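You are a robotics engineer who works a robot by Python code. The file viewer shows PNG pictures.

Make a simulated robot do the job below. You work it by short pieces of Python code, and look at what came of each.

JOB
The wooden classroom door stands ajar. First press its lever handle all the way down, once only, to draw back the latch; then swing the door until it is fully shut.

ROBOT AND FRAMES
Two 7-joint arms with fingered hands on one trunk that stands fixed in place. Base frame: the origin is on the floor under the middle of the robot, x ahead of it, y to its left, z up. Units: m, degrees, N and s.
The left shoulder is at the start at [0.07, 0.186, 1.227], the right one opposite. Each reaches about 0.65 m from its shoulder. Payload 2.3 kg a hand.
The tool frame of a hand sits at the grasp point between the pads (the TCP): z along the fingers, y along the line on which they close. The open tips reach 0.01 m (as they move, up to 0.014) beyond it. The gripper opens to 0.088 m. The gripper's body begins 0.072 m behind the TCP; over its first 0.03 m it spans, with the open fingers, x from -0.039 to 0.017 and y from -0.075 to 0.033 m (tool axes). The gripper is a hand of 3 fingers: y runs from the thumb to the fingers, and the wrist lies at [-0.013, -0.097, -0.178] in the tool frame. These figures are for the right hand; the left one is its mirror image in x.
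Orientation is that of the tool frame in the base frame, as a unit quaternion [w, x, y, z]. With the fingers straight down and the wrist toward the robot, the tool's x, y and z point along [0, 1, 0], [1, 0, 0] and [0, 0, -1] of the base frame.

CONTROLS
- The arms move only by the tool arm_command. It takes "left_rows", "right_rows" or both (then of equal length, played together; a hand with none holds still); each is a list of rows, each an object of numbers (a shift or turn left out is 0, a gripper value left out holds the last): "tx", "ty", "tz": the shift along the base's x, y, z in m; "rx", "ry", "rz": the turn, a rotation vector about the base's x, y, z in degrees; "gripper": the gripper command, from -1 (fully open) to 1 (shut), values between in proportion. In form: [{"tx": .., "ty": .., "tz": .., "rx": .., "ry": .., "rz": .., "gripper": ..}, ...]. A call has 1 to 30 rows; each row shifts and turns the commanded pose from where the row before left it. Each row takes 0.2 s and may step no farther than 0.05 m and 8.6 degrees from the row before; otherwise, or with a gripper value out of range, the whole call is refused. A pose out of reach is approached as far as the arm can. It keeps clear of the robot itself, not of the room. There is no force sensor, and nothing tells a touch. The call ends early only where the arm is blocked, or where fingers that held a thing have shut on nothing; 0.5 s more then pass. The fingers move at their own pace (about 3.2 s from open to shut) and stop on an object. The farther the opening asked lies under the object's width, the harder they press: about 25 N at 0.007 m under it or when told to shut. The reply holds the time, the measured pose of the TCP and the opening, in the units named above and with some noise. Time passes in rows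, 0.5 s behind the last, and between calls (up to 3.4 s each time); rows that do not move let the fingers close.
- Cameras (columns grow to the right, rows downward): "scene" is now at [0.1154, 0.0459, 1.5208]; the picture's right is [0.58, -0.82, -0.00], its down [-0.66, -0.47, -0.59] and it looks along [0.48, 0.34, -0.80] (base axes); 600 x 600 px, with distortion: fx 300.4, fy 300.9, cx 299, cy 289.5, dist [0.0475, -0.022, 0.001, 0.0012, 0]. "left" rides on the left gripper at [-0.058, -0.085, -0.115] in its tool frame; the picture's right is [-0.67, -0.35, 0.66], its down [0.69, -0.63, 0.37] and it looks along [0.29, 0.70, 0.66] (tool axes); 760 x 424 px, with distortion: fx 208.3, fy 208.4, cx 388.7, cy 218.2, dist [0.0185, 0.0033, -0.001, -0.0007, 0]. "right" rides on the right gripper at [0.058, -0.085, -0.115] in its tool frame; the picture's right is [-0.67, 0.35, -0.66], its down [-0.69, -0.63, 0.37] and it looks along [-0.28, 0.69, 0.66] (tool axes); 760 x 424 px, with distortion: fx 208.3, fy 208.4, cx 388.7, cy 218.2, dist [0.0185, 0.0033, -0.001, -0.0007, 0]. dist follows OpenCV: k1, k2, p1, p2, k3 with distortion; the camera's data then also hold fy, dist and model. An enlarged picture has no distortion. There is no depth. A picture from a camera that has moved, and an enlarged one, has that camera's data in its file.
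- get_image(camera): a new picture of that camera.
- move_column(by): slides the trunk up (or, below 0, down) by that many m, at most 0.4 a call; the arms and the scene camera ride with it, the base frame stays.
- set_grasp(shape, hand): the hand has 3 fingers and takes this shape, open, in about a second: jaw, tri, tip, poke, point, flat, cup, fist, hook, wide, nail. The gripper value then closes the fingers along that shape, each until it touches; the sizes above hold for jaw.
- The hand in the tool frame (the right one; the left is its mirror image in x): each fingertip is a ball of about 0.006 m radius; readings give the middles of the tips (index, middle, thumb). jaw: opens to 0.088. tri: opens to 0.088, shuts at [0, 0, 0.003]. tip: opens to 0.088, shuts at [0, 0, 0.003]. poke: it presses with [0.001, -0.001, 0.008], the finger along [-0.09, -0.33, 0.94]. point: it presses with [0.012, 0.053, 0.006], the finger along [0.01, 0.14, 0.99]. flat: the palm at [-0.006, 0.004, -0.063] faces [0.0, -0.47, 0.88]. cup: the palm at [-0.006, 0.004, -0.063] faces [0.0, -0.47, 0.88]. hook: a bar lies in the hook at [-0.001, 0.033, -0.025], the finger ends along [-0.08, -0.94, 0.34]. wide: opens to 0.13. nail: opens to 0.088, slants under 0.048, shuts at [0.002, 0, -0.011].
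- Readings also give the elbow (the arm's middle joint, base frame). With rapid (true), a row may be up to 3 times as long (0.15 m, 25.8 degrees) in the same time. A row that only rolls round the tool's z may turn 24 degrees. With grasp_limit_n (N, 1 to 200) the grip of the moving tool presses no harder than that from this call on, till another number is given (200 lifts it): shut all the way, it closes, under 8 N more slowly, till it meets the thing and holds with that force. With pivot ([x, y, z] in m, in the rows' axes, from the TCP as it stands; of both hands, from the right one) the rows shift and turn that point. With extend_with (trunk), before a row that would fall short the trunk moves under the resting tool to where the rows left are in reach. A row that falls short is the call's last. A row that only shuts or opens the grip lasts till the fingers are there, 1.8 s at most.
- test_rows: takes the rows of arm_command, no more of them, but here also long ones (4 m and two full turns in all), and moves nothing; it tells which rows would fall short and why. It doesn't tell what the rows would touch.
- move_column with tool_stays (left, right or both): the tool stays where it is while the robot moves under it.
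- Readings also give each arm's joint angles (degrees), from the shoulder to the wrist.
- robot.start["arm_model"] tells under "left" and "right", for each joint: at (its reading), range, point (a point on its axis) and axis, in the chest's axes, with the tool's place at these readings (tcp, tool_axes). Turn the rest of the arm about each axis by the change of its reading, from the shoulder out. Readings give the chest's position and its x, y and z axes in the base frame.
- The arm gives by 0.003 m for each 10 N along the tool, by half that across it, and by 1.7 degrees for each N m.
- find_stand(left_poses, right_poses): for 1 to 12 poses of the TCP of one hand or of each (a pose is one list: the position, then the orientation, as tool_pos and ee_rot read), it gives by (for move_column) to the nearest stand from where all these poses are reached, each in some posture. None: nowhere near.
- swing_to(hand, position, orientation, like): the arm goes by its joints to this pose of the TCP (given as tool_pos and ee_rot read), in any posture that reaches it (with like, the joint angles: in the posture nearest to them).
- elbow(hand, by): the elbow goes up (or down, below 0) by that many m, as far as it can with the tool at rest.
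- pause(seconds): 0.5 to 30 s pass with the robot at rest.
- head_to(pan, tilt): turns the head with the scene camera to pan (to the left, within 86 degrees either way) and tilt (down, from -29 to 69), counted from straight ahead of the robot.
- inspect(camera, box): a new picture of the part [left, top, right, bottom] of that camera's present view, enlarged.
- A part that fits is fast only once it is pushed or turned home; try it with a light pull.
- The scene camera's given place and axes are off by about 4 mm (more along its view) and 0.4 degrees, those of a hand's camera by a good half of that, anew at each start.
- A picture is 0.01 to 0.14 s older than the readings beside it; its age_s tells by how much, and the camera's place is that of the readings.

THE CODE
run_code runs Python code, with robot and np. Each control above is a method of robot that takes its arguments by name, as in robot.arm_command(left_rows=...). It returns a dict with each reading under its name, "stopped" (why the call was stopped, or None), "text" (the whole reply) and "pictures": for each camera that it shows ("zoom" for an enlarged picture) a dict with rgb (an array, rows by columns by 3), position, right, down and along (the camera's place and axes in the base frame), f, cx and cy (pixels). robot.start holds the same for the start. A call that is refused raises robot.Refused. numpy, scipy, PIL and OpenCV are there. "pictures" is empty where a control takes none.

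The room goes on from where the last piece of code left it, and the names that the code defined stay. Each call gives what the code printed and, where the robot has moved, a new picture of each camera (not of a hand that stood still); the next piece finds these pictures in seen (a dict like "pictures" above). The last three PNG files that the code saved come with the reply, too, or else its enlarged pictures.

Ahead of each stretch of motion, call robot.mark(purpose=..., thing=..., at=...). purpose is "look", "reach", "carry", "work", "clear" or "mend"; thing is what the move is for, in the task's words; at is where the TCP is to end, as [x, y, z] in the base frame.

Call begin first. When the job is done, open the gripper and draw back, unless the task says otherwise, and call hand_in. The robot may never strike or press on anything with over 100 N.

Request:
begin()

```text
The code runs in /workdir/runs/start0.
time_s: 0.0
left_tool_pos: [0.2286, 0.3468, 1.1725]
left_ee_rot: [0.001, 0.707, 0.707, -0.001]
left_gripper_width: 0.0874
left_shape: jaw
left_fingertips: [[-0.005, 0.0487, 0.0026], [0.0089, 0.0496, 0.0026], [-0.0001, -0.0506, 0.0009]]
left_joint angles: [149.0, -10.4, -94.4, 132.7, -111.6, 81.5, 58.4]
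left_elbow: [0.1875, 0.1649, 1.4218]
right_tool_pos: [0.3269, 0.0328, 1.1794]
right_ee_rot: [0.0, 0.707, 0.707, -0.001]
right_gripper_width: 0.0876
right_shape: jaw
right_fingertips: [[0.0049, 0.0489, 0.0023], [-0.0091, 0.0498, 0.0034], [0.0002, -0.0502, 0.0009]]
right_joint angles: [152.6, 3.5, 70.0, 110.6, 109.4, 65.3, -81.7]
right_elbow: [0.1836, -0.1792, 1.4264]
trunk travel left (down, up): [-0.785, 0.055]
chest position: [0.0032, 0.0018, 1.2277]
chest axes: [[1.0, -0.0002, -0.0031], [0.0002, 1.0, -0.0018], [0.0031, 0.0018, 1.0]]
head pan, tilt: [35.4, 53.3]
at 0 s; pictures: scene, right, left
```

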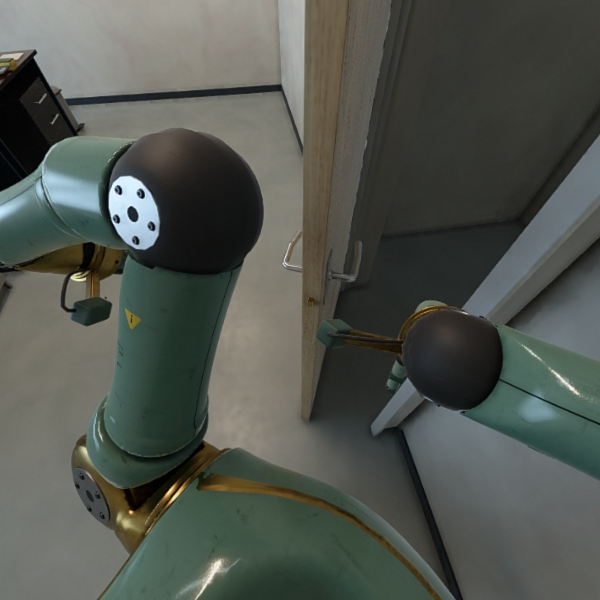

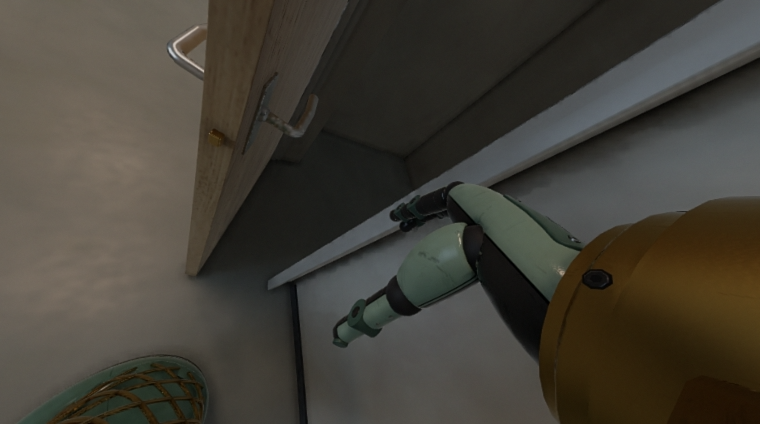

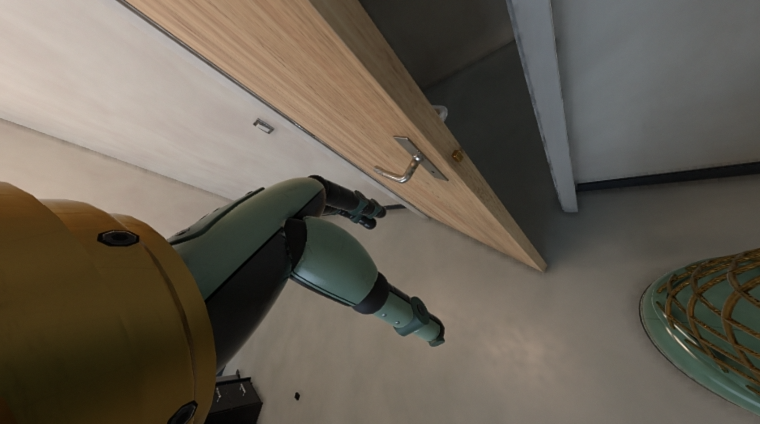

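```python
import json
s=robot.start
print(s.keys())
print(s['text'][:3000])
print(json.dumps(s['arm_model'],default=lambda o:np.array(o).tolist()))
for k,p in s['pictures'].items():
    print(k,{a:(b if a!='rgb' else b.shape) for a,b in p.items()})
r=robot.inspect(camera='scene',box=[260,200,390,330])
Z1=r['pictures']['zoom']
print({a:(b if a!='rgb' else b.shape) for a,b in Z1.items()})
r=robot.inspect(camera='left',box=[360,90,490,210]); Z2=r['pictures']['zoom']
r=robot.inspect(camera='right',box=[150,10,330,170]); Z3=r['pictures']['zoom']
```

```text
dict_keys(['stopped', 'text', 'time_s', 'left_tool_pos', 'left_ee_rot', 'left_gripper_width', 'left_shape', 'left_fingertips', 'left_joint angles', 'left_elbow', 'right_tool_pos', 'right_ee_rot', 'right_gripper_width', 'right_shape', 'right_fingertips', 'right_joint angles', 'right_elbow', 'trunk travel left (down, up)', 'chest position', 'chest axes', 'head pan, tilt', 'pictures', 'arm_model'])
time_s: 0.0
left_tool_pos: [0.2286, 0.3468, 1.1725]
left_ee_rot: [0.001, 0.707, 0.707, -0.001]
left_gripper_width: 0.0874
left_shape: jaw
left_fingertips: [[-0.005, 0.0487, 0.0026], [0.0089, 0.0496, 0.0026], [-0.0001, -0.0506, 0.0009]]
left_joint angles: [149.0, -10.4, -94.4, 132.7, -111.6, 81.5, 58.4]
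left_elbow: [0.1875, 0.1649, 1.4218]
right_tool_pos: [0.3269, 0.0328, 1.1794]
right_ee_rot: [0.0, 0.707, 0.707, -0.001]
right_gripper_width: 0.0876
right_shape: jaw
right_fingertips: [[0.0049, 0.0489, 0.0023], [-0.0091, 0.0498, 0.0034], [0.0002, -0.0502, 0.0009]]
right_joint angles: [152.6, 3.5, 70.0, 110.6, 109.4, 65.3, -81.7]
right_elbow: [0.1836, -0.1792, 1.4264]
trunk travel left (down, up): [-0.785, 0.055]
chest position: [0.0032, 0.0018, 1.2277]
chest axes: [[1.0, -0.0002, -0.0031], [0.0002, 1.0, -0.0018], [0.0031, 0.0018, 1.0]]
head pan, tilt: [35.4, 53.3]
{"left": {"at": [149.04, -10.38, -94.43, 132.68, -111.58, 81.53, 58.44], "range": [[-66.0, 170.0], [-23.0, 147.0], [-147.0, 147.0], [2.0, 144.0], [-164.0, 164.0], [-115.0, 115.0], [-172.0, 172.0]], "point": [[0.0663, 0.13, 0.0002], [0.0663, 0.1837, 0.0002], [0.1008, 0.1713, 0.0582], [0.182, 0.1648, 0.198], [0.1692, 0.234, 0.1864], [0.1229, 0.3552, 0.1248], [0.1562, 0.3553, 0.0811]], "axis": [[0.0, -1.0, -0.0018], [-0.8591, -0.0009, 0.5117], [-0.5034, 0.1817, -0.8447], [-0.8637, -0.0768, 0.4981], [0.3224, -0.8439, 0.4288], [-0.6779, -0.522, -0.5176], [-0.606, -0.0018, 0.7955]], "slides": [false, false, false, false, false, false, false], "tcp": [0.2207, 0.3429, -0.0525], "tool_axes": [[0.0002, 1.0, 0.0024], [1.0, -0.0002, 0.0052], [0.0052, 0.0024, -1.0]]}, "right": {"at": [152.6, 3.46, 69.98, 110.56, 109.43, 65.29, -81.72], "range": [[-66.0, 170.0], [-23.0, 147.0], [-147.0, 147.0], [2.0, 144.0], [-164.0, 164.0], [-115.0, 115.0], [-172.0, 172.0]], "point": [[0.0663, -0.1344, -0.0003], [0.0663, -0.1881, -0.0004], [0.0976, -0.1924, 0.0605], [0.1783, -0.1807, 0.2002], [0.2009, -0.1136, 0.1908], [0.2223, 0.0156, 0.132], [0.2556, 0.0158, 0.0883]], "axis": [[0.0, -1.0, -0.0018], [0.8892, 0.0008, -0.4575], [0.4567, -0.062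, 0.8875], [-0.826, 0.3409, 0.4489], [0.1489, 0.9001, -0.4095], [-0.7875, -0.1426, -0.5997], [0.6056, 0.0022, -0.7958]], "slides": [false, false, false, false, false, false, false], "tcp": [0.32, 0.0288, -0.0453], "tool_axes": [[-0.0002, 1.0, 0.0026], [1.0, 0.0002, 0.0047], [0.0047, 0.0026, -1.0]]}}
scene {'position': array([0.1154, 0.0459, 1.5208]), 'right': array([ 5.792e-01, -8.152e-01, -3.000e-04]), 'down': array([-0.6558, -0.4657, -0.5942]), 'along': array([ 0.4843,  0.3444, -0.8043]), 'f': 300.4, 'cx': 299.0, 'cy': 289.5, 'fy': 300.9, 'dist': array([ 0.0475, -0.022 ,  0.001 ,  0.0012,  0.    ]), 'model': 'radial', 'age_s': 0.017, 'rgb': (600, 600, 3)}
right {'position': array([0.2436, 0.0911, 1.296 ]), 'right': array([ 0.3505, -0.6692,  0.6552]), 'down': array([-0.6309, -0.6857, -0.3629]), 'along': array([ 0.6922, -0.2862, -0.6625]), 'f': 208.3, 'cx': 388.7, 'cy': 218.2, 'fy': 208.4, 'dist': array([ 0.0185,  0.0033, -0.001 , -0.0007,  0.    ]), 'model': 'radial', 'age_s': 0.016, 'rgb': (424, 760, 3)}
left {'position': array([0.1423, 0.2895, 1.2872]), 'right': array([-0.3506, -0.6695, -0.6549]), 'down': array([-0.6288,  0.6866, -0.3651]), 'along': array([ 0.694 ,  0.2838, -0.6617]), 'f': 208.3, 'cx': 388.7, 'cy': 218.2, 'fy': 208.4, 'dist': array([ 0.0185,  0.0033, -0.001 , -0.0007,  0.    ]), 'model': 'radial', 'age_s': 0.028, 'rgb': (424, 760, 3)}
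{'position': array([0.1154, 0.0459, 1.5208]), 'right': array([ 5.792e-01, -8.152e-01, -3.000e-04]), 'down': array([-0.6558, -0.4657, -0.5942]), 'along': array([ 0.4843,  0.3444, -0.8043]), 'f': 1391.9, 'cx': 180.7, 'cy': 412.8, 'age_s': 0.017, 'rgb': (600, 600, 3)}
at 0 s; pictures: 002_zoom.png, 003_zoom.png, 004_zoom.png
```

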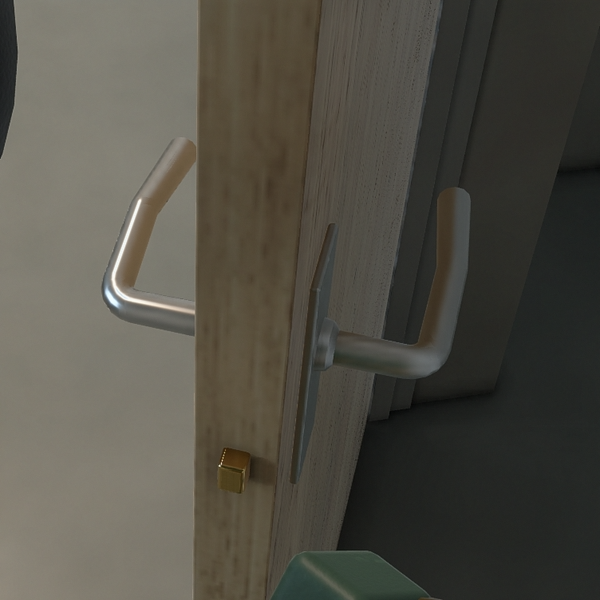

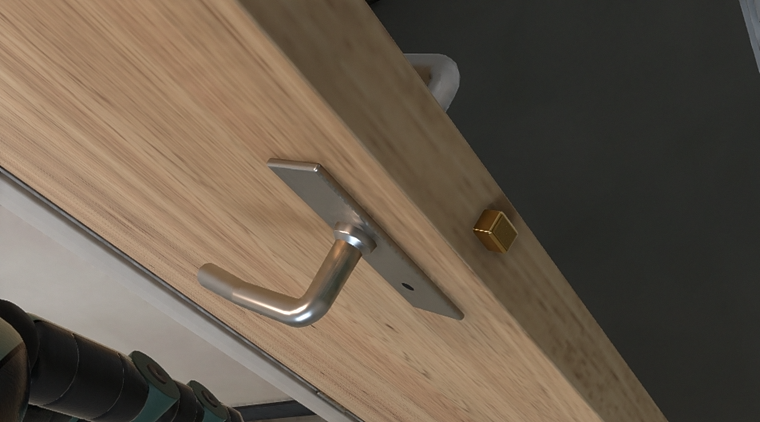

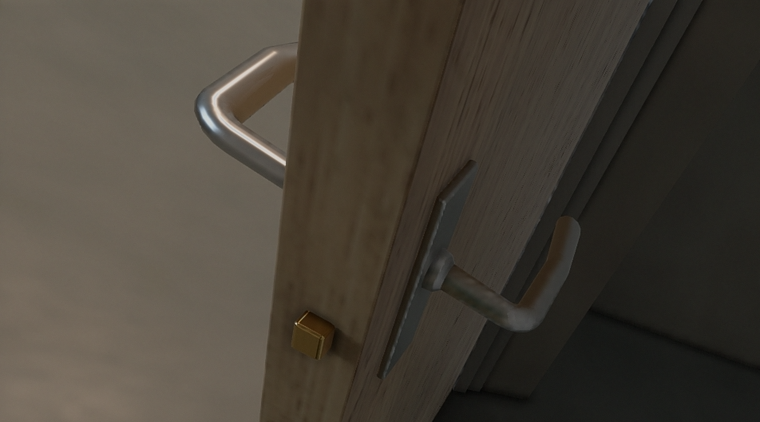

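```python
import cv2
from PIL import Image
def ray(p,uv):
    K=np.array([[p['f'],0,p['cx']],[0,p.get('fy',p['f']),p['cy']],[0,0,1]])
    if 'dist' in p and p['dist'] is not None:
        x,y=cv2.undistortPoints(np.array([[uv]],float),K,np.array(p['dist'],float))[0,0]
    else:
        x,y=(uv[0]-K[0,2])/K[0,0],(uv[1]-K[1,2])/K[1,1]
    d=x*np.array(p['right'])+y*np.array(p['down'])+np.array(p['along'])
    return np.array(p['position']),d/np.linalg.norm(d)
def tri(*obs):
    A=np.zeros((3,3));b=np.zeros(3);rs=[]
    for p,uv in obs:
        o,d=ray(p,uv);M=np.eye(3)-np.outer(d,d);A+=M;b+=M@o;rs.append((o,M))
    X=np.linalg.solve(A,b)
    return X,[round(float(np.linalg.norm(M@(X-o))),4) for o,M in rs]
def onz(p,uv,z=0):
    o,d=ray(p,uv);return o+d*(z-o[2])/d[2]
def proj(p,X):
    v=np.array(X)-p['position'];c=np.array([v@p['right'],v@p['down'],v@p['along']])
    K=np.array([[p['f'],0,p['cx']],[0,p.get('fy',p['f']),p['cy']],[0,0,1]])
    return cv2.projectPoints(c[None],np.zeros(3),np.zeros(3),K,np.array(p.get('dist',np.zeros(5)),float))[0].ravel()
np.set_printoptions(precision=4,suppress=True,linewidth=150)
S0,L0,R0=[s['pictures'][k] for k in('scene','left','right')]
print('latch',tri((Z1,(231,478)),(Z2,(503,231)),(Z3,(308,342))))
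print('room bend',tri((Z1,(119,298)),(Z2,(303,313)),(Z3,(213,110))))
print('room tip',tri((Z1,(183,148)),(Z2,(206,273))))
print('far bend',tri((Z1,(428,360)),(Z3,(522,320))))
print('far tip',tri((Z1,(454,198)),(Z3,(567,225))))
print('far root',tri((Z1,(334,346)),(Z3,(446,275))))
for n,p,uv in [('door foot',S0,(303,419)),('door foot',S0,(309,421)),('doorL',L0,(544,272)),('doorL',L0,(548,266)),('doorR',R0,(186,273)),('doorR',R0,(196,276)),('jamb',S0,(372,432)),('jamb',S0,(377,435)),('jambL',L0,(563,211)),('jambL',L0,(578,211)),('skirt',S0,(398,430)),('skirt',S0,(449,598)),('skirt far',S0,(282,92)),('skirt far',S0,(302,155))]:
    print(n,onz(p,uv))
Z4=robot.inspect(camera='scene',box=[280,340,430,490])['pictures']['zoom']
Z5=robot.inspect(camera='left',box=[400,140,620,300])['pictures']['zoom']
Z6=robot.inspect(camera='right',box=[160,100,420,320])['pictures']['zoom']
```

```text
latch (array([0.4183, 0.233 , 1.    ]), [0.0058, 0.0048, 0.001])
room bend (array([0.4616, 0.3301, 1.0227]), [0.0085, 0.0057, 0.0033])
room tip (array([0.5586, 0.3625, 1.0252]), [0.0065, 0.0065])
far bend (array([0.4743, 0.1735, 1.0623]), [0.0003, 0.0003])
far tip (array([0.584, 0.218, 1.043]), [0.0003, 0.0003])
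far root (array([0.4615, 0.21  , 1.0587]), [0.0012, 0.0012])
door foot [0.4205 0.2403 0.    ]
door foot [0.4297 0.2122 0.    ]
doorL [0.4275 0.2537 0.    ]
doorL [0.4388 0.2204 0.    ]
doorR [0.4275 0.2541 0.    ]
doorR [0.4371 0.2186 0.    ]
jamb [ 0.5604 -0.0504  0.    ]
jamb [ 0.5626 -0.0746  0.    ]
jambL [ 0.602  -0.0266  0.    ]
jambL [ 0.56   -0.0629  0.    ]
skirt [ 0.6384 -0.1436  0.    ]
skirt [ 0.237 -0.514  0.   ]
skirt far [3.2905 2.5525 0.    ]
skirt far [2.3123 1.574  0.    ]
at 0 s; pictures: 005_zoom.png, 006_zoom.png, 007_zoom.png
```

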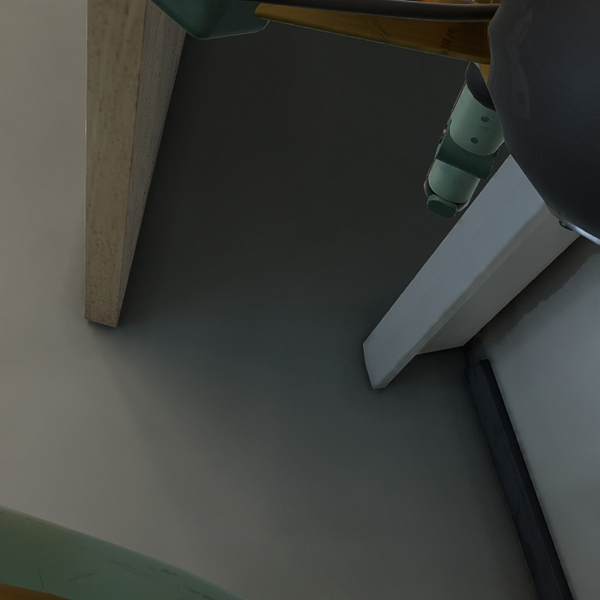

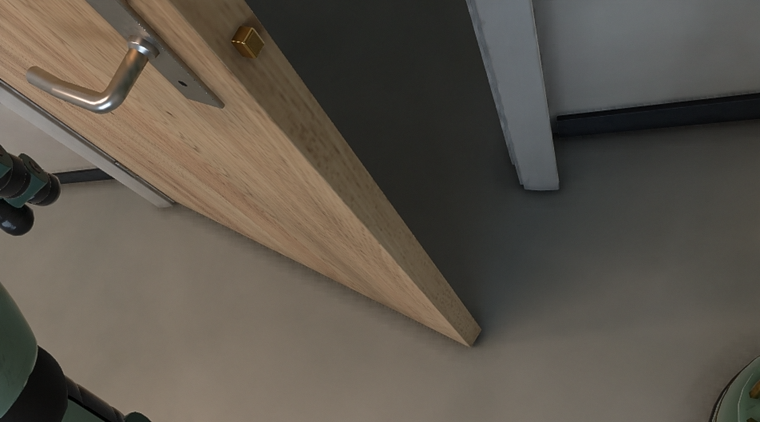

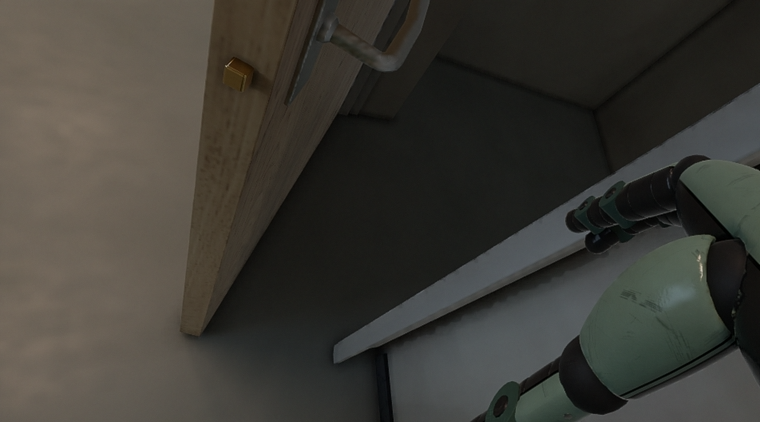

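```python
def zoom(cam,box):
    return robot.inspect(camera=cam,box=box)['pictures']['zoom']
def grid(p,name,gain=1.0,step=50,pts=None,lines=None,scale=1):
    im=np.clip(255*(np.array(p['rgb'])/255.)**(1/gain),0,255).astype(np.uint8).copy()
    if scale!=1: im=cv2.resize(im,None,fx=scale,fy=scale,interpolation=cv2.INTER_CUBIC)
    def P(X): return tuple(np.round((proj(p,X)+0.5)*scale-0.5).astype(int).clip(-9999,9999).tolist())
    if pts is not None:
        for X in pts: cv2.circle(im,P(X),2,(255,0,0),-1)
    if lines is not None:
        for ln in lines:
            for a,b in zip(ln[:-1],ln[1:]):
                a=np.array(a);b=np.array(b)
                q=[a+(b-a)*t for t in np.linspace(0,1,30)]
                q=[x for x in q if (x-p['position'])@p['along']>0.35*np.linalg.norm(x-p['position'])]
                for u,v in zip(q[:-1],q[1:]): cv2.line(im,P(u),P(v),(0,255,0),1,cv2.LINE_AA)
    Image.fromarray(im).save(name)
A1=zoom('scene',[275,222,365,312]); grid(A1,'a1.png',1.4,scale=2)
A2=zoom('left',[365,125,485,192]); grid(A2,'a2.png',1.2,scale=2)
A3=zoom('right',[180,66,340,156]); grid(A3,'a3.png',1.8,scale=2)
```

```text
at 0 s; pictures: a1.png, a2.png, a3.png
```

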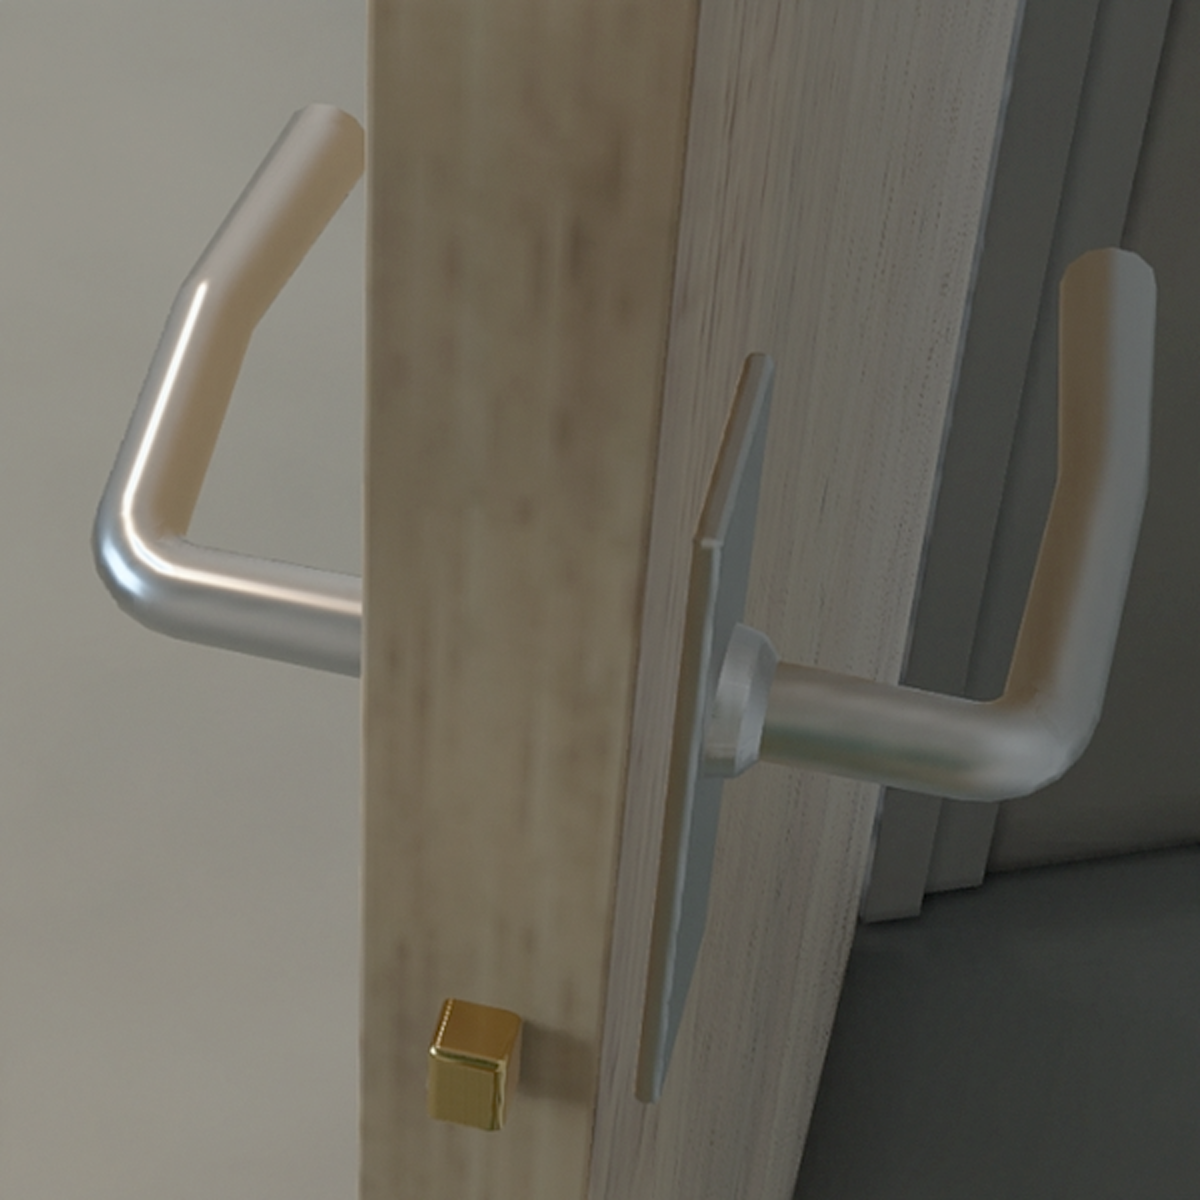

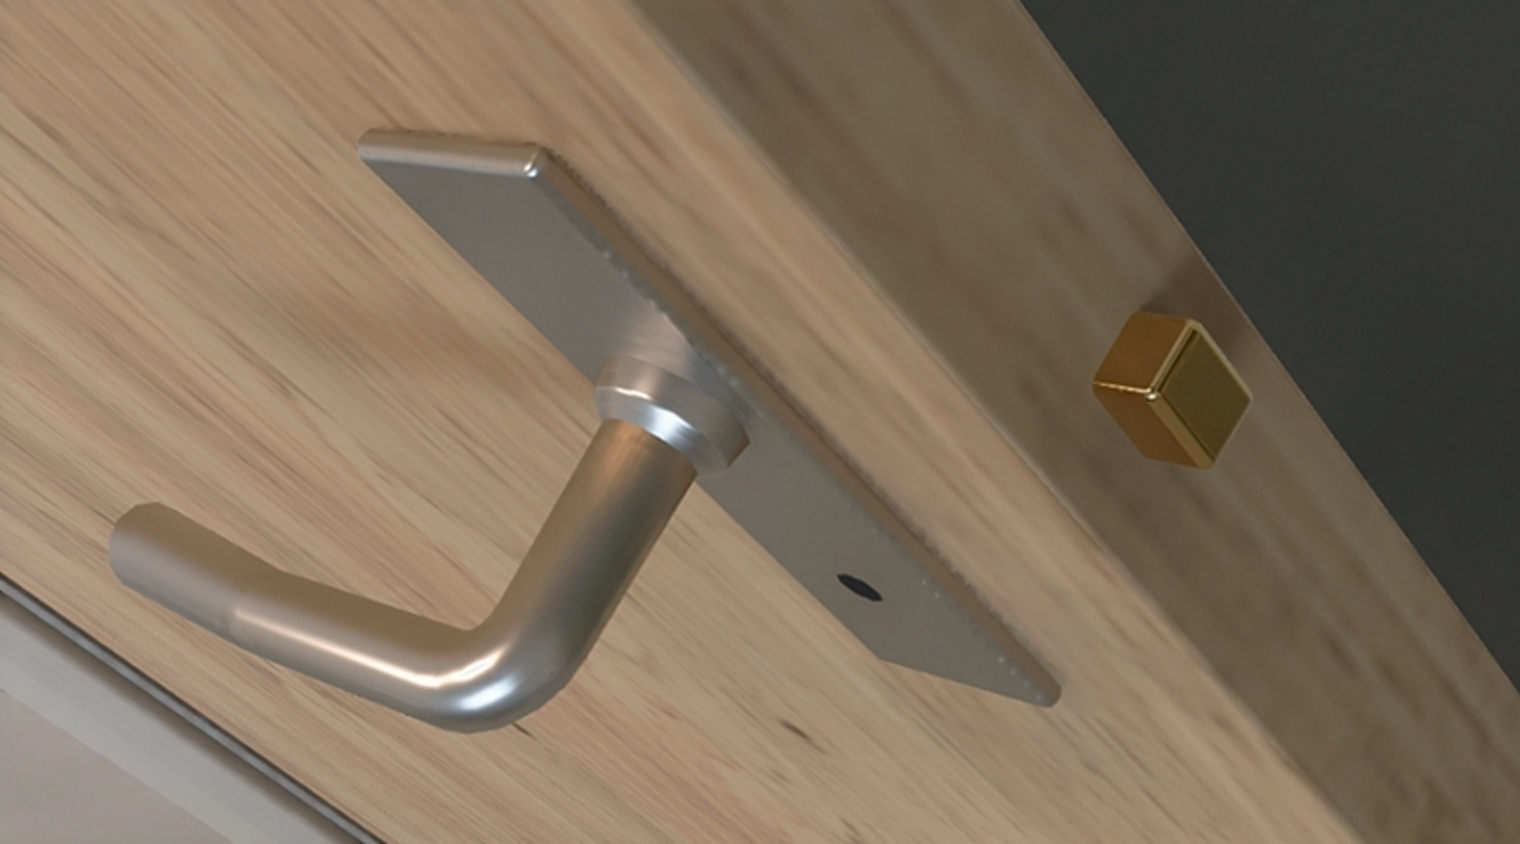

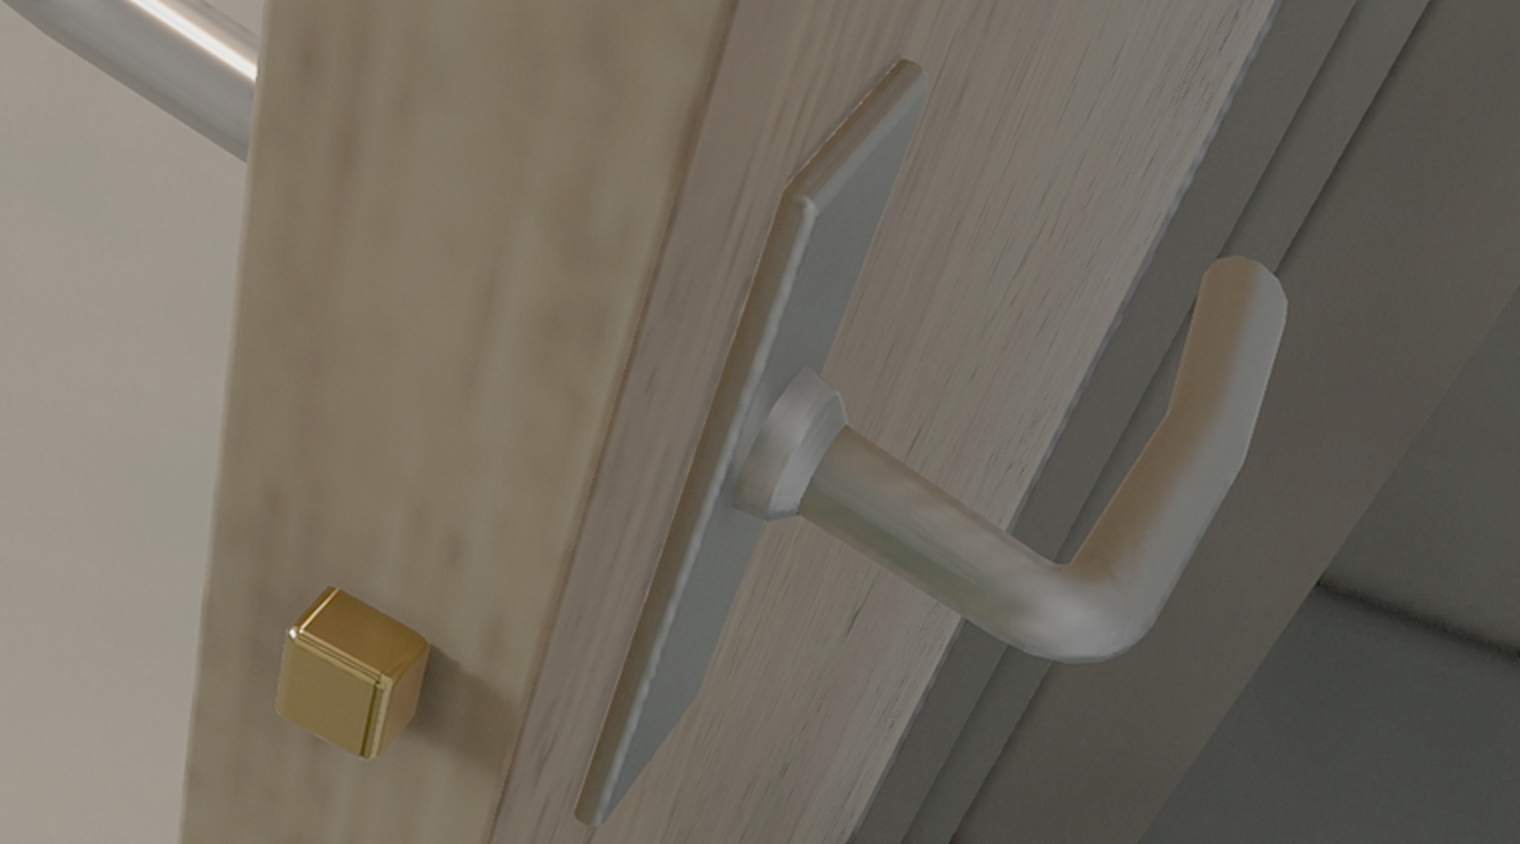

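```python
B1=zoom('left',[390,190,600,307]); grid(B1,'b1.png',1.6,scale=2)
B2=zoom('scene',[295,375,405,485]); grid(B2,'b2.png',1.6,scale=2)
B3=zoom('right',[170,240,320,324]); grid(B3,'b3.png',2.0,scale=2)
```

```text
at 0 s; pictures: b1.png, b2.png, b3.png
```

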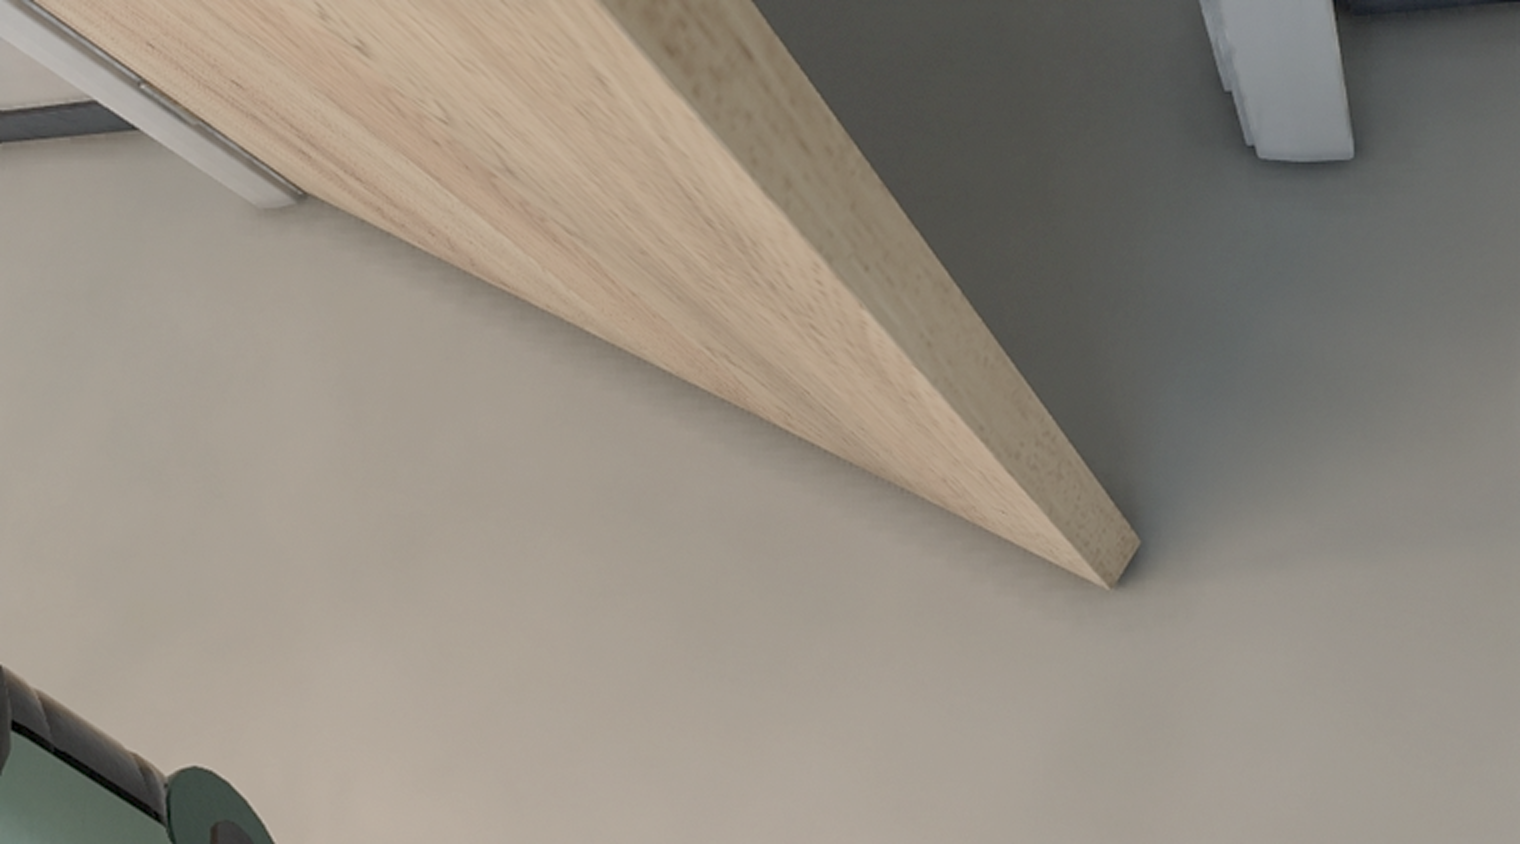

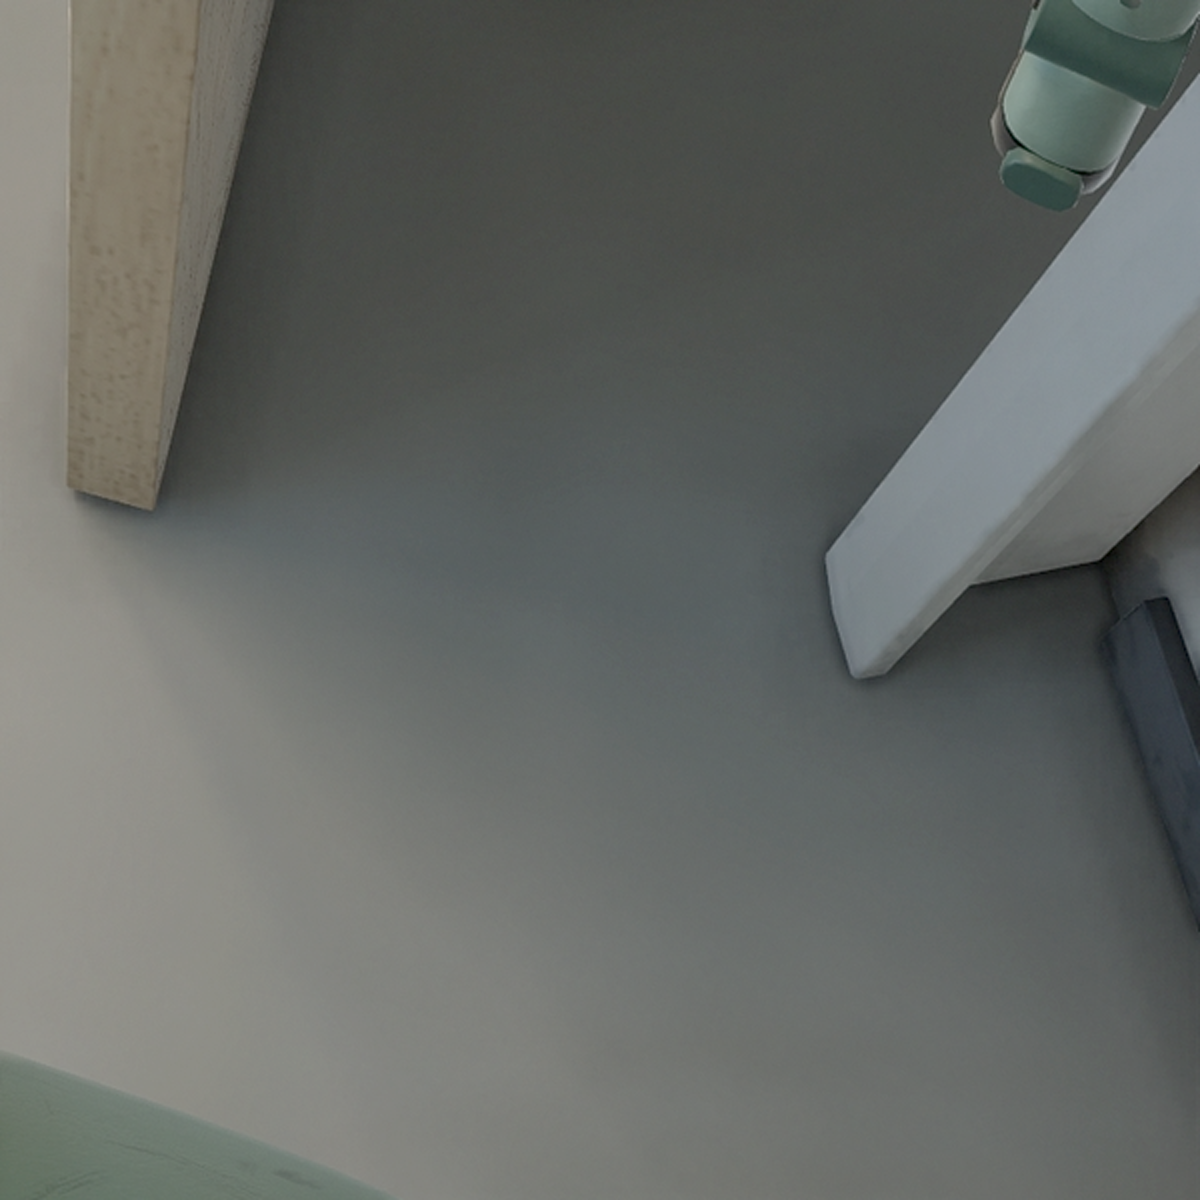

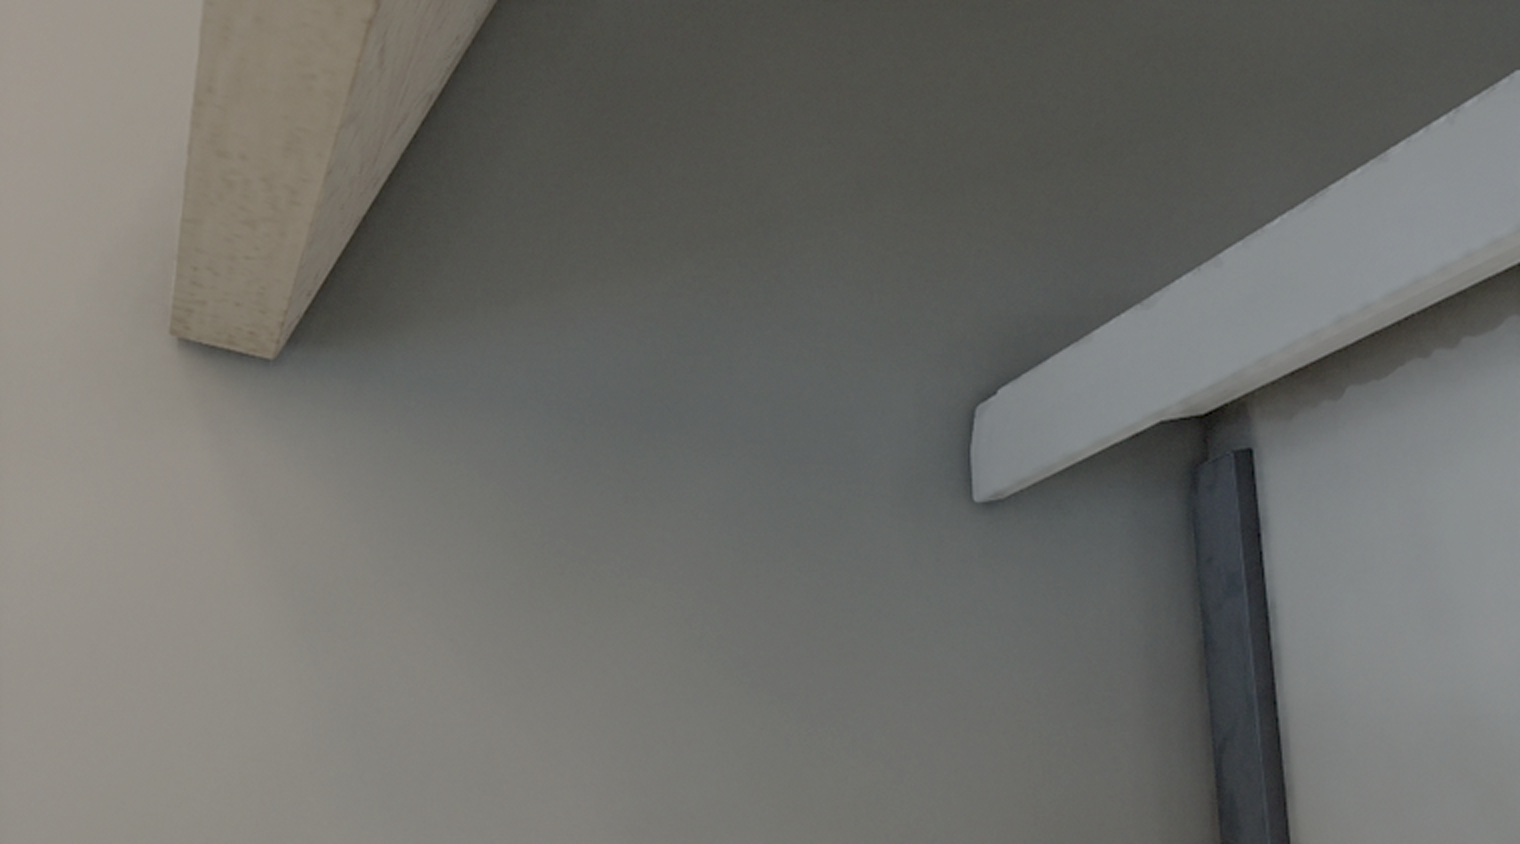

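```python
from scipy.optimize import least_squares
from scipy.spatial.transform import Rotation as Rot
def h(u,v): return ((u+0.5)/2-0.5,(v+0.5)/2-0.5)
P0=dict(ex=0.425,ey=0.25,th=0.38,T=0.04,W=0.85,zb=0.008,lp=0.012,lw=0.007,lv=0.0,zl=1.0,lh=0.01,us=0.06,zs=1.04,hh=0.06,uk=0.075,ut=0.12,vt=0.05,pw=0.022,pt=0.006,pz1=1.11,pz0=0.92,
        jx=0.60,jy=-0.027,jw=0.06,wa=0.785)
names=list(P0)
def D(m,u,v,z):
    c,sn=np.cos(m['th']),np.sin(m['th'])
    return np.array([m['ex']+u*c-v*sn,m['ey']+u*sn+v*c,z])
def fix(p,c):
    # correction in the camera's own axes
    R=np.array([p['right'],p['down'],p['along']]).T
    q=dict(p);q['position']=p['position']+R@c[:3]
    R2=R@Rot.from_rotvec(c[3:]).as_matrix()
    q['right'],q['down'],q['along']=R2.T
    return q
obs=[] # (cam,pic,uv,fn,kind,sigma px)
def pt(fn,*l,sg=1.5):
    for cam,p,uv in l: obs.append((cam,p,h(*uv),fn,'p',sg))
def ln(fn,*l,sg=1.5):
    for cam,p,uv in l: obs.append((cam,p,h(*uv),fn,'l',sg))
S,L,R_='scene','left','right'
pt(lambda m:D(m,0,0,m['zb']),(L,B1,(1110,589)),(S,B2,(67,487)),(R_,B3,(169,333)))
pt(lambda m:D(m,0,-m['T'],m['zb']),(L,B1,(1141,542)),(S,B2,(154,511)),(R_,B3,(274,359)))
ln(lambda m:(D(m,0,0,0),D(m,0,0,1)),(S,A1,(367,0)),(S,A1,(360,1190)),(L,A2,(620,0)),(L,A2,(1360,844)),(R_,A3,(264,0)),(R_,A3,(181,844)),(L,B1,(603,0)),sg=2)
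ln(lambda m:(D(m,0,-m['T'],0),D(m,0,-m['T'],1)),(S,A1,(699,0)),(S,A1,(589,1200)),(L,A2,(1019,0)),(L,A2,(1520,692)),(R_,A3,(738,0)),(R_,A3,(492,844)),(L,B1,(752,0)),sg=2)
pt(lambda m:D(m,m['W'],0,m['zb']),(L,B1,(305,192)))
ln(lambda m:(D(m,m['W'],0,0),D(m,m['W'],0,1)),(L,B1,(38,0)),(L,A2,(0,574)),(L,A2,(385,844)),sg=3)
ln(lambda m:(D(m,m['W'],-m['T'],0),D(m,m['W'],-m['T'],1)),(S,A1,(1024,0)),(S,A1,(858,925)),(R_,A3,(1274,0)),(R_,A3,(848,844)))
lat=lambda a,b:(lambda m:D(m,-m['lp'],-m['T']/2+m['lv']+a*m['lw'],m['zl']+b*m['lh']))
pt(lat(1,1),(S,A1,(431,1049)),(L,A2,(1153,398)),(R_,A3,(290,632)))
pt(lat(-1,1),(S,A1,(505,1063)),(L,A2,(1196,320)),(R_,A3,(388,683)))
pt(lat(-1,-1),(S,A1,(501,1132)),(L,A2,(1253,398)),(R_,A3,(372,760)))
pt(lat(1,-1),(S,A1,(427,1120)),(L,A2,(1209,470)),(R_,A3,(275,710)))
def sv(m,side,v): return v if side>0 else -m['T']-v
pl=lambda side,a,z:(lambda m:D(m,m['us']+a*m['pw'],sv(m,side,m['pt']),m[z]))
pt(pl(1,-1,'pz1'),(L,A2,(533,178)),sg=2.5);pt(pl(1,1,'pz1'),(L,A2,(356,157)),sg=2.5);pt(pl(1,-1,'pz0'),(L,A2,(1050,709)),sg=2.5);pt(pl(1,1,'pz0'),(L,A2,(880,659)),sg=2.5)
pt(pl(-1,-1,'pz1'),(S,A1,(720,545)),(R_,A3,(817,207)),sg=2.5);pt(pl(-1,1,'pz1'),(S,A1,(775,356)),(R_,A3,(931,70)),sg=2.5);pt(pl(-1,-1,'pz0'),(S,A1,(658,1103)),(R_,A3,(602,828)),sg=2.5)
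ln(lambda m:(D(m,m['us'],0,m['zs']),D(m,m['us'],1,m['zs'])),(L,A2,(652,445)),(L,A2,(540,630)),(S,A1,(360,627)),(S,A1,(200,592)),(S,A1,(770,710)),(S,A1,(960,748)),(R_,A3,(826,468)),(R_,A3,(1010,592)),(R_,A3,(250,103)),sg=2)
ll=lambda side:(lambda m:(D(m,0,sv(m,side,m['hh']),m['zs']),D(m,1,sv(m,side,m['hh']),m['zs'])))
ln(ll(1),(S,A1,(166,450)),(L,A2,(400,662)),sg=2);ln(ll(-1),(S,A1,(1068,640)),(R_,A3,(1135,560)),sg=2)
kk=lambda side:(lambda m:D(m,m['us']+m['uk'],sv(m,side,m['hh']),m['zs']))
pt(kk(1),(S,A1,(217,305)),(L,A2,(255,603)),sg=4);pt(kk(-1),(S,A1,(1102,485)),(R_,A3,(1207,440)),sg=4)
tt=lambda side:(lambda m:D(m,m['us']+m['ut'],sv(m,side,m['vt']),m['zs']))
pt(tt(1),(S,A1,(327,145)),(L,A2,(150,545)),sg=4);pt(tt(-1),(S,A1,(1108,290)),(R_,A3,(1243,298)),sg=4)
pt(lambda m:np.array([m['jx'],m['jy'],0]),(L,B1,(1258,158)),(S,B2,(825,558)),(R_,B3,(975,407)),sg=2)
pt(lambda m:np.array([m['jx']-m['jw']*np.cos(m['wa']),m['jy']-m['jw']*np.sin(m['wa']),0]),(L,B1,(1354,158)),(S,B2,(853,678)),(R_,B3,(974,502)),sg=2)
cams=[S,L,R_]
sig={S:[.004,.004,.006]+[np.radians(.4)]*3,L:[.0025,.0025,.0035]+[np.radians(.25)]*3,R_:[.0025,.0025,.0035]+[np.radians(.25)]*3}
def unpack(x): return dict(zip(names,x)),{c:x[len(names)+6*i:len(names)+6*i+6] for i,c in enumerate(cams)}
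def res(x,verbose=False):
    m,cc=unpack(x);out=[]
    for cam,p,uv,fn,kind,sg in obs:
        q=fix(p,cc[cam])
        if kind=='p': e=(proj(q,fn(m))-uv)
        else:
            a,b=fn(m);o,d=ray(q,uv);n=np.cross(a-o,b-o);n/=np.linalg.norm(n);e=np.array([n@d*q['f']/(d@q['along'])])
        if verbose and np.abs(e).max()>2*sg: print(cam,np.array(uv)*2,e)
        out+=list(e/sg)
    for c in cams: out+=list(cc[c]/sig[c])
    out.append((m['zb']-0.008)/0.004)
    return np.array(out)
x0=np.r_[[P0[n] for n in names],np.zeros(18)]
sol=least_squares(res,x0,x_scale=0.01,loss='soft_l1',f_scale=2)
M,CC=unpack(sol.x);cov=np.linalg.inv(sol.jac.T@sol.jac);sd=np.sqrt(np.diag(cov))
print(sol.cost,len(sol.fun));res(sol.x,True)
for i,n in enumerate(names): print(n,round(M[n],4),'+-',round(sd[i],4))
for c in cams: print(c,CC[c][:3],np.degrees(CC[c][3:]))
print(np.degrees(M['th']),'hinge corner',D(M,M['W'],0,0))
```

```text
16.731717808896075 139
ex 0.4222 +- 0.0032
ey 0.2581 +- 0.0021
th 0.3497 +- 0.0031
T 0.0395 +- 0.0004
W 0.7803 +- 0.005
zb 0.0074 +- 0.0038
lp 0.0108 +- 0.0005
lw 0.0059 +- 0.0001
lv -0.0004 +- 0.0002
zl 0.9998 +- 0.0027
lh 0.0093 +- 0.0002
us 0.0611 +- 0.0013
zs 1.0208 +- 0.0027
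hh 0.0583 +- 0.0006
uk 0.0653 +- 0.0014
ut 0.11 +- 0.0016
vt 0.0523 +- 0.0009
pw 0.0202 +- 0.0004
pt 0.005 +- 0.0004
pz1 1.0801 +- 0.0024
pz0 0.9314 +- 0.0032
jx 0.5887 +- 0.0035
jy -0.025 +- 0.0026
jw 0.049 +- 0.0016
wa 0.721 +- 0.0343
scene [-0.0009 -0.0044 -0.0034] [ 0.3355 -0.0178  0.2287]
left [ 0.0016 -0.0002  0.0016] [-0.1543  0.1341  0.1571]
right [-0.0003  0.0003 -0.001 ] [ 0.1806 -0.0798  0.0354]
20.03652257254974 hinge corner [1.1553 0.5254 0.    ]
at 0 s; pictures: none, as the robot has not moved
```

```python
F=lambda p,c:fix(p,CC[c])
for n,p,c,uv in [('casing hinge side',B1,L,(258,208)),('casing hinge side',B1,L,(297,204)),('skirt far',B1,L,(0,143)),('skirt far',B1,L,(137,130)),('skirt near',B1,L,(1350,14)),('skirt near',B1,L,(1510,2)),('jamb back',B2,S,(1101,560)),('skirt',B2,S,(1103,650)),('skirt',B2,S,(1199,930)),('stop',A1,S,(866,923)),('stop',A1,S,(920,915)),('jambh',A1,S,(925,893)),('jambh',A1,S,(983,884))]:
    print(n,onz(F(p,c),h(*uv)))
for uv in [(449,598),(282,92),(302,155)]: print(onz(F(S0,S),uv))
print(onz(F(L0,L),(758,175)))
C1=zoom('left',[380,180,450,219]); grid(C1,'c1.png',1.3,scale=2)
C2=zoom('left',[180,160,520,350]); grid(C2,'c2.png',1.6,scale=2)
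C3=zoom('left',[470,0,730,145]); grid(C3,'c3.png',1.6,scale=2)
```

```text
casing hinge side [1.1898 0.5787 0.    ]
casing hinge side [1.1564 0.5417 0.    ]
skirt far [1.5715 0.8048 0.    ]
skirt far [1.4078 0.6412 0.    ]
skirt near [ 0.6292 -0.1376  0.    ]
skirt near [ 0.5706 -0.1927  0.    ]
jamb back [ 0.6562 -0.1229  0.    ]
skirt [ 0.6236 -0.1386  0.    ]
skirt [ 0.5489 -0.2145  0.    ]
stop [1.1827 0.491  0.    ]
stop [1.2014 0.4725 0.    ]
jambh [ 1.2141  0.4771 -0.    ]
jambh [1.2346 0.4573 0.    ]
[ 0.2412 -0.5054  0.    ]
[3.3668 2.6024 0.    ]
[2.3534 1.5987 0.    ]
[ 0.3167 -0.4401 -0.    ]
at 0 s; pictures: c1.png, c2.png, c3.png
```

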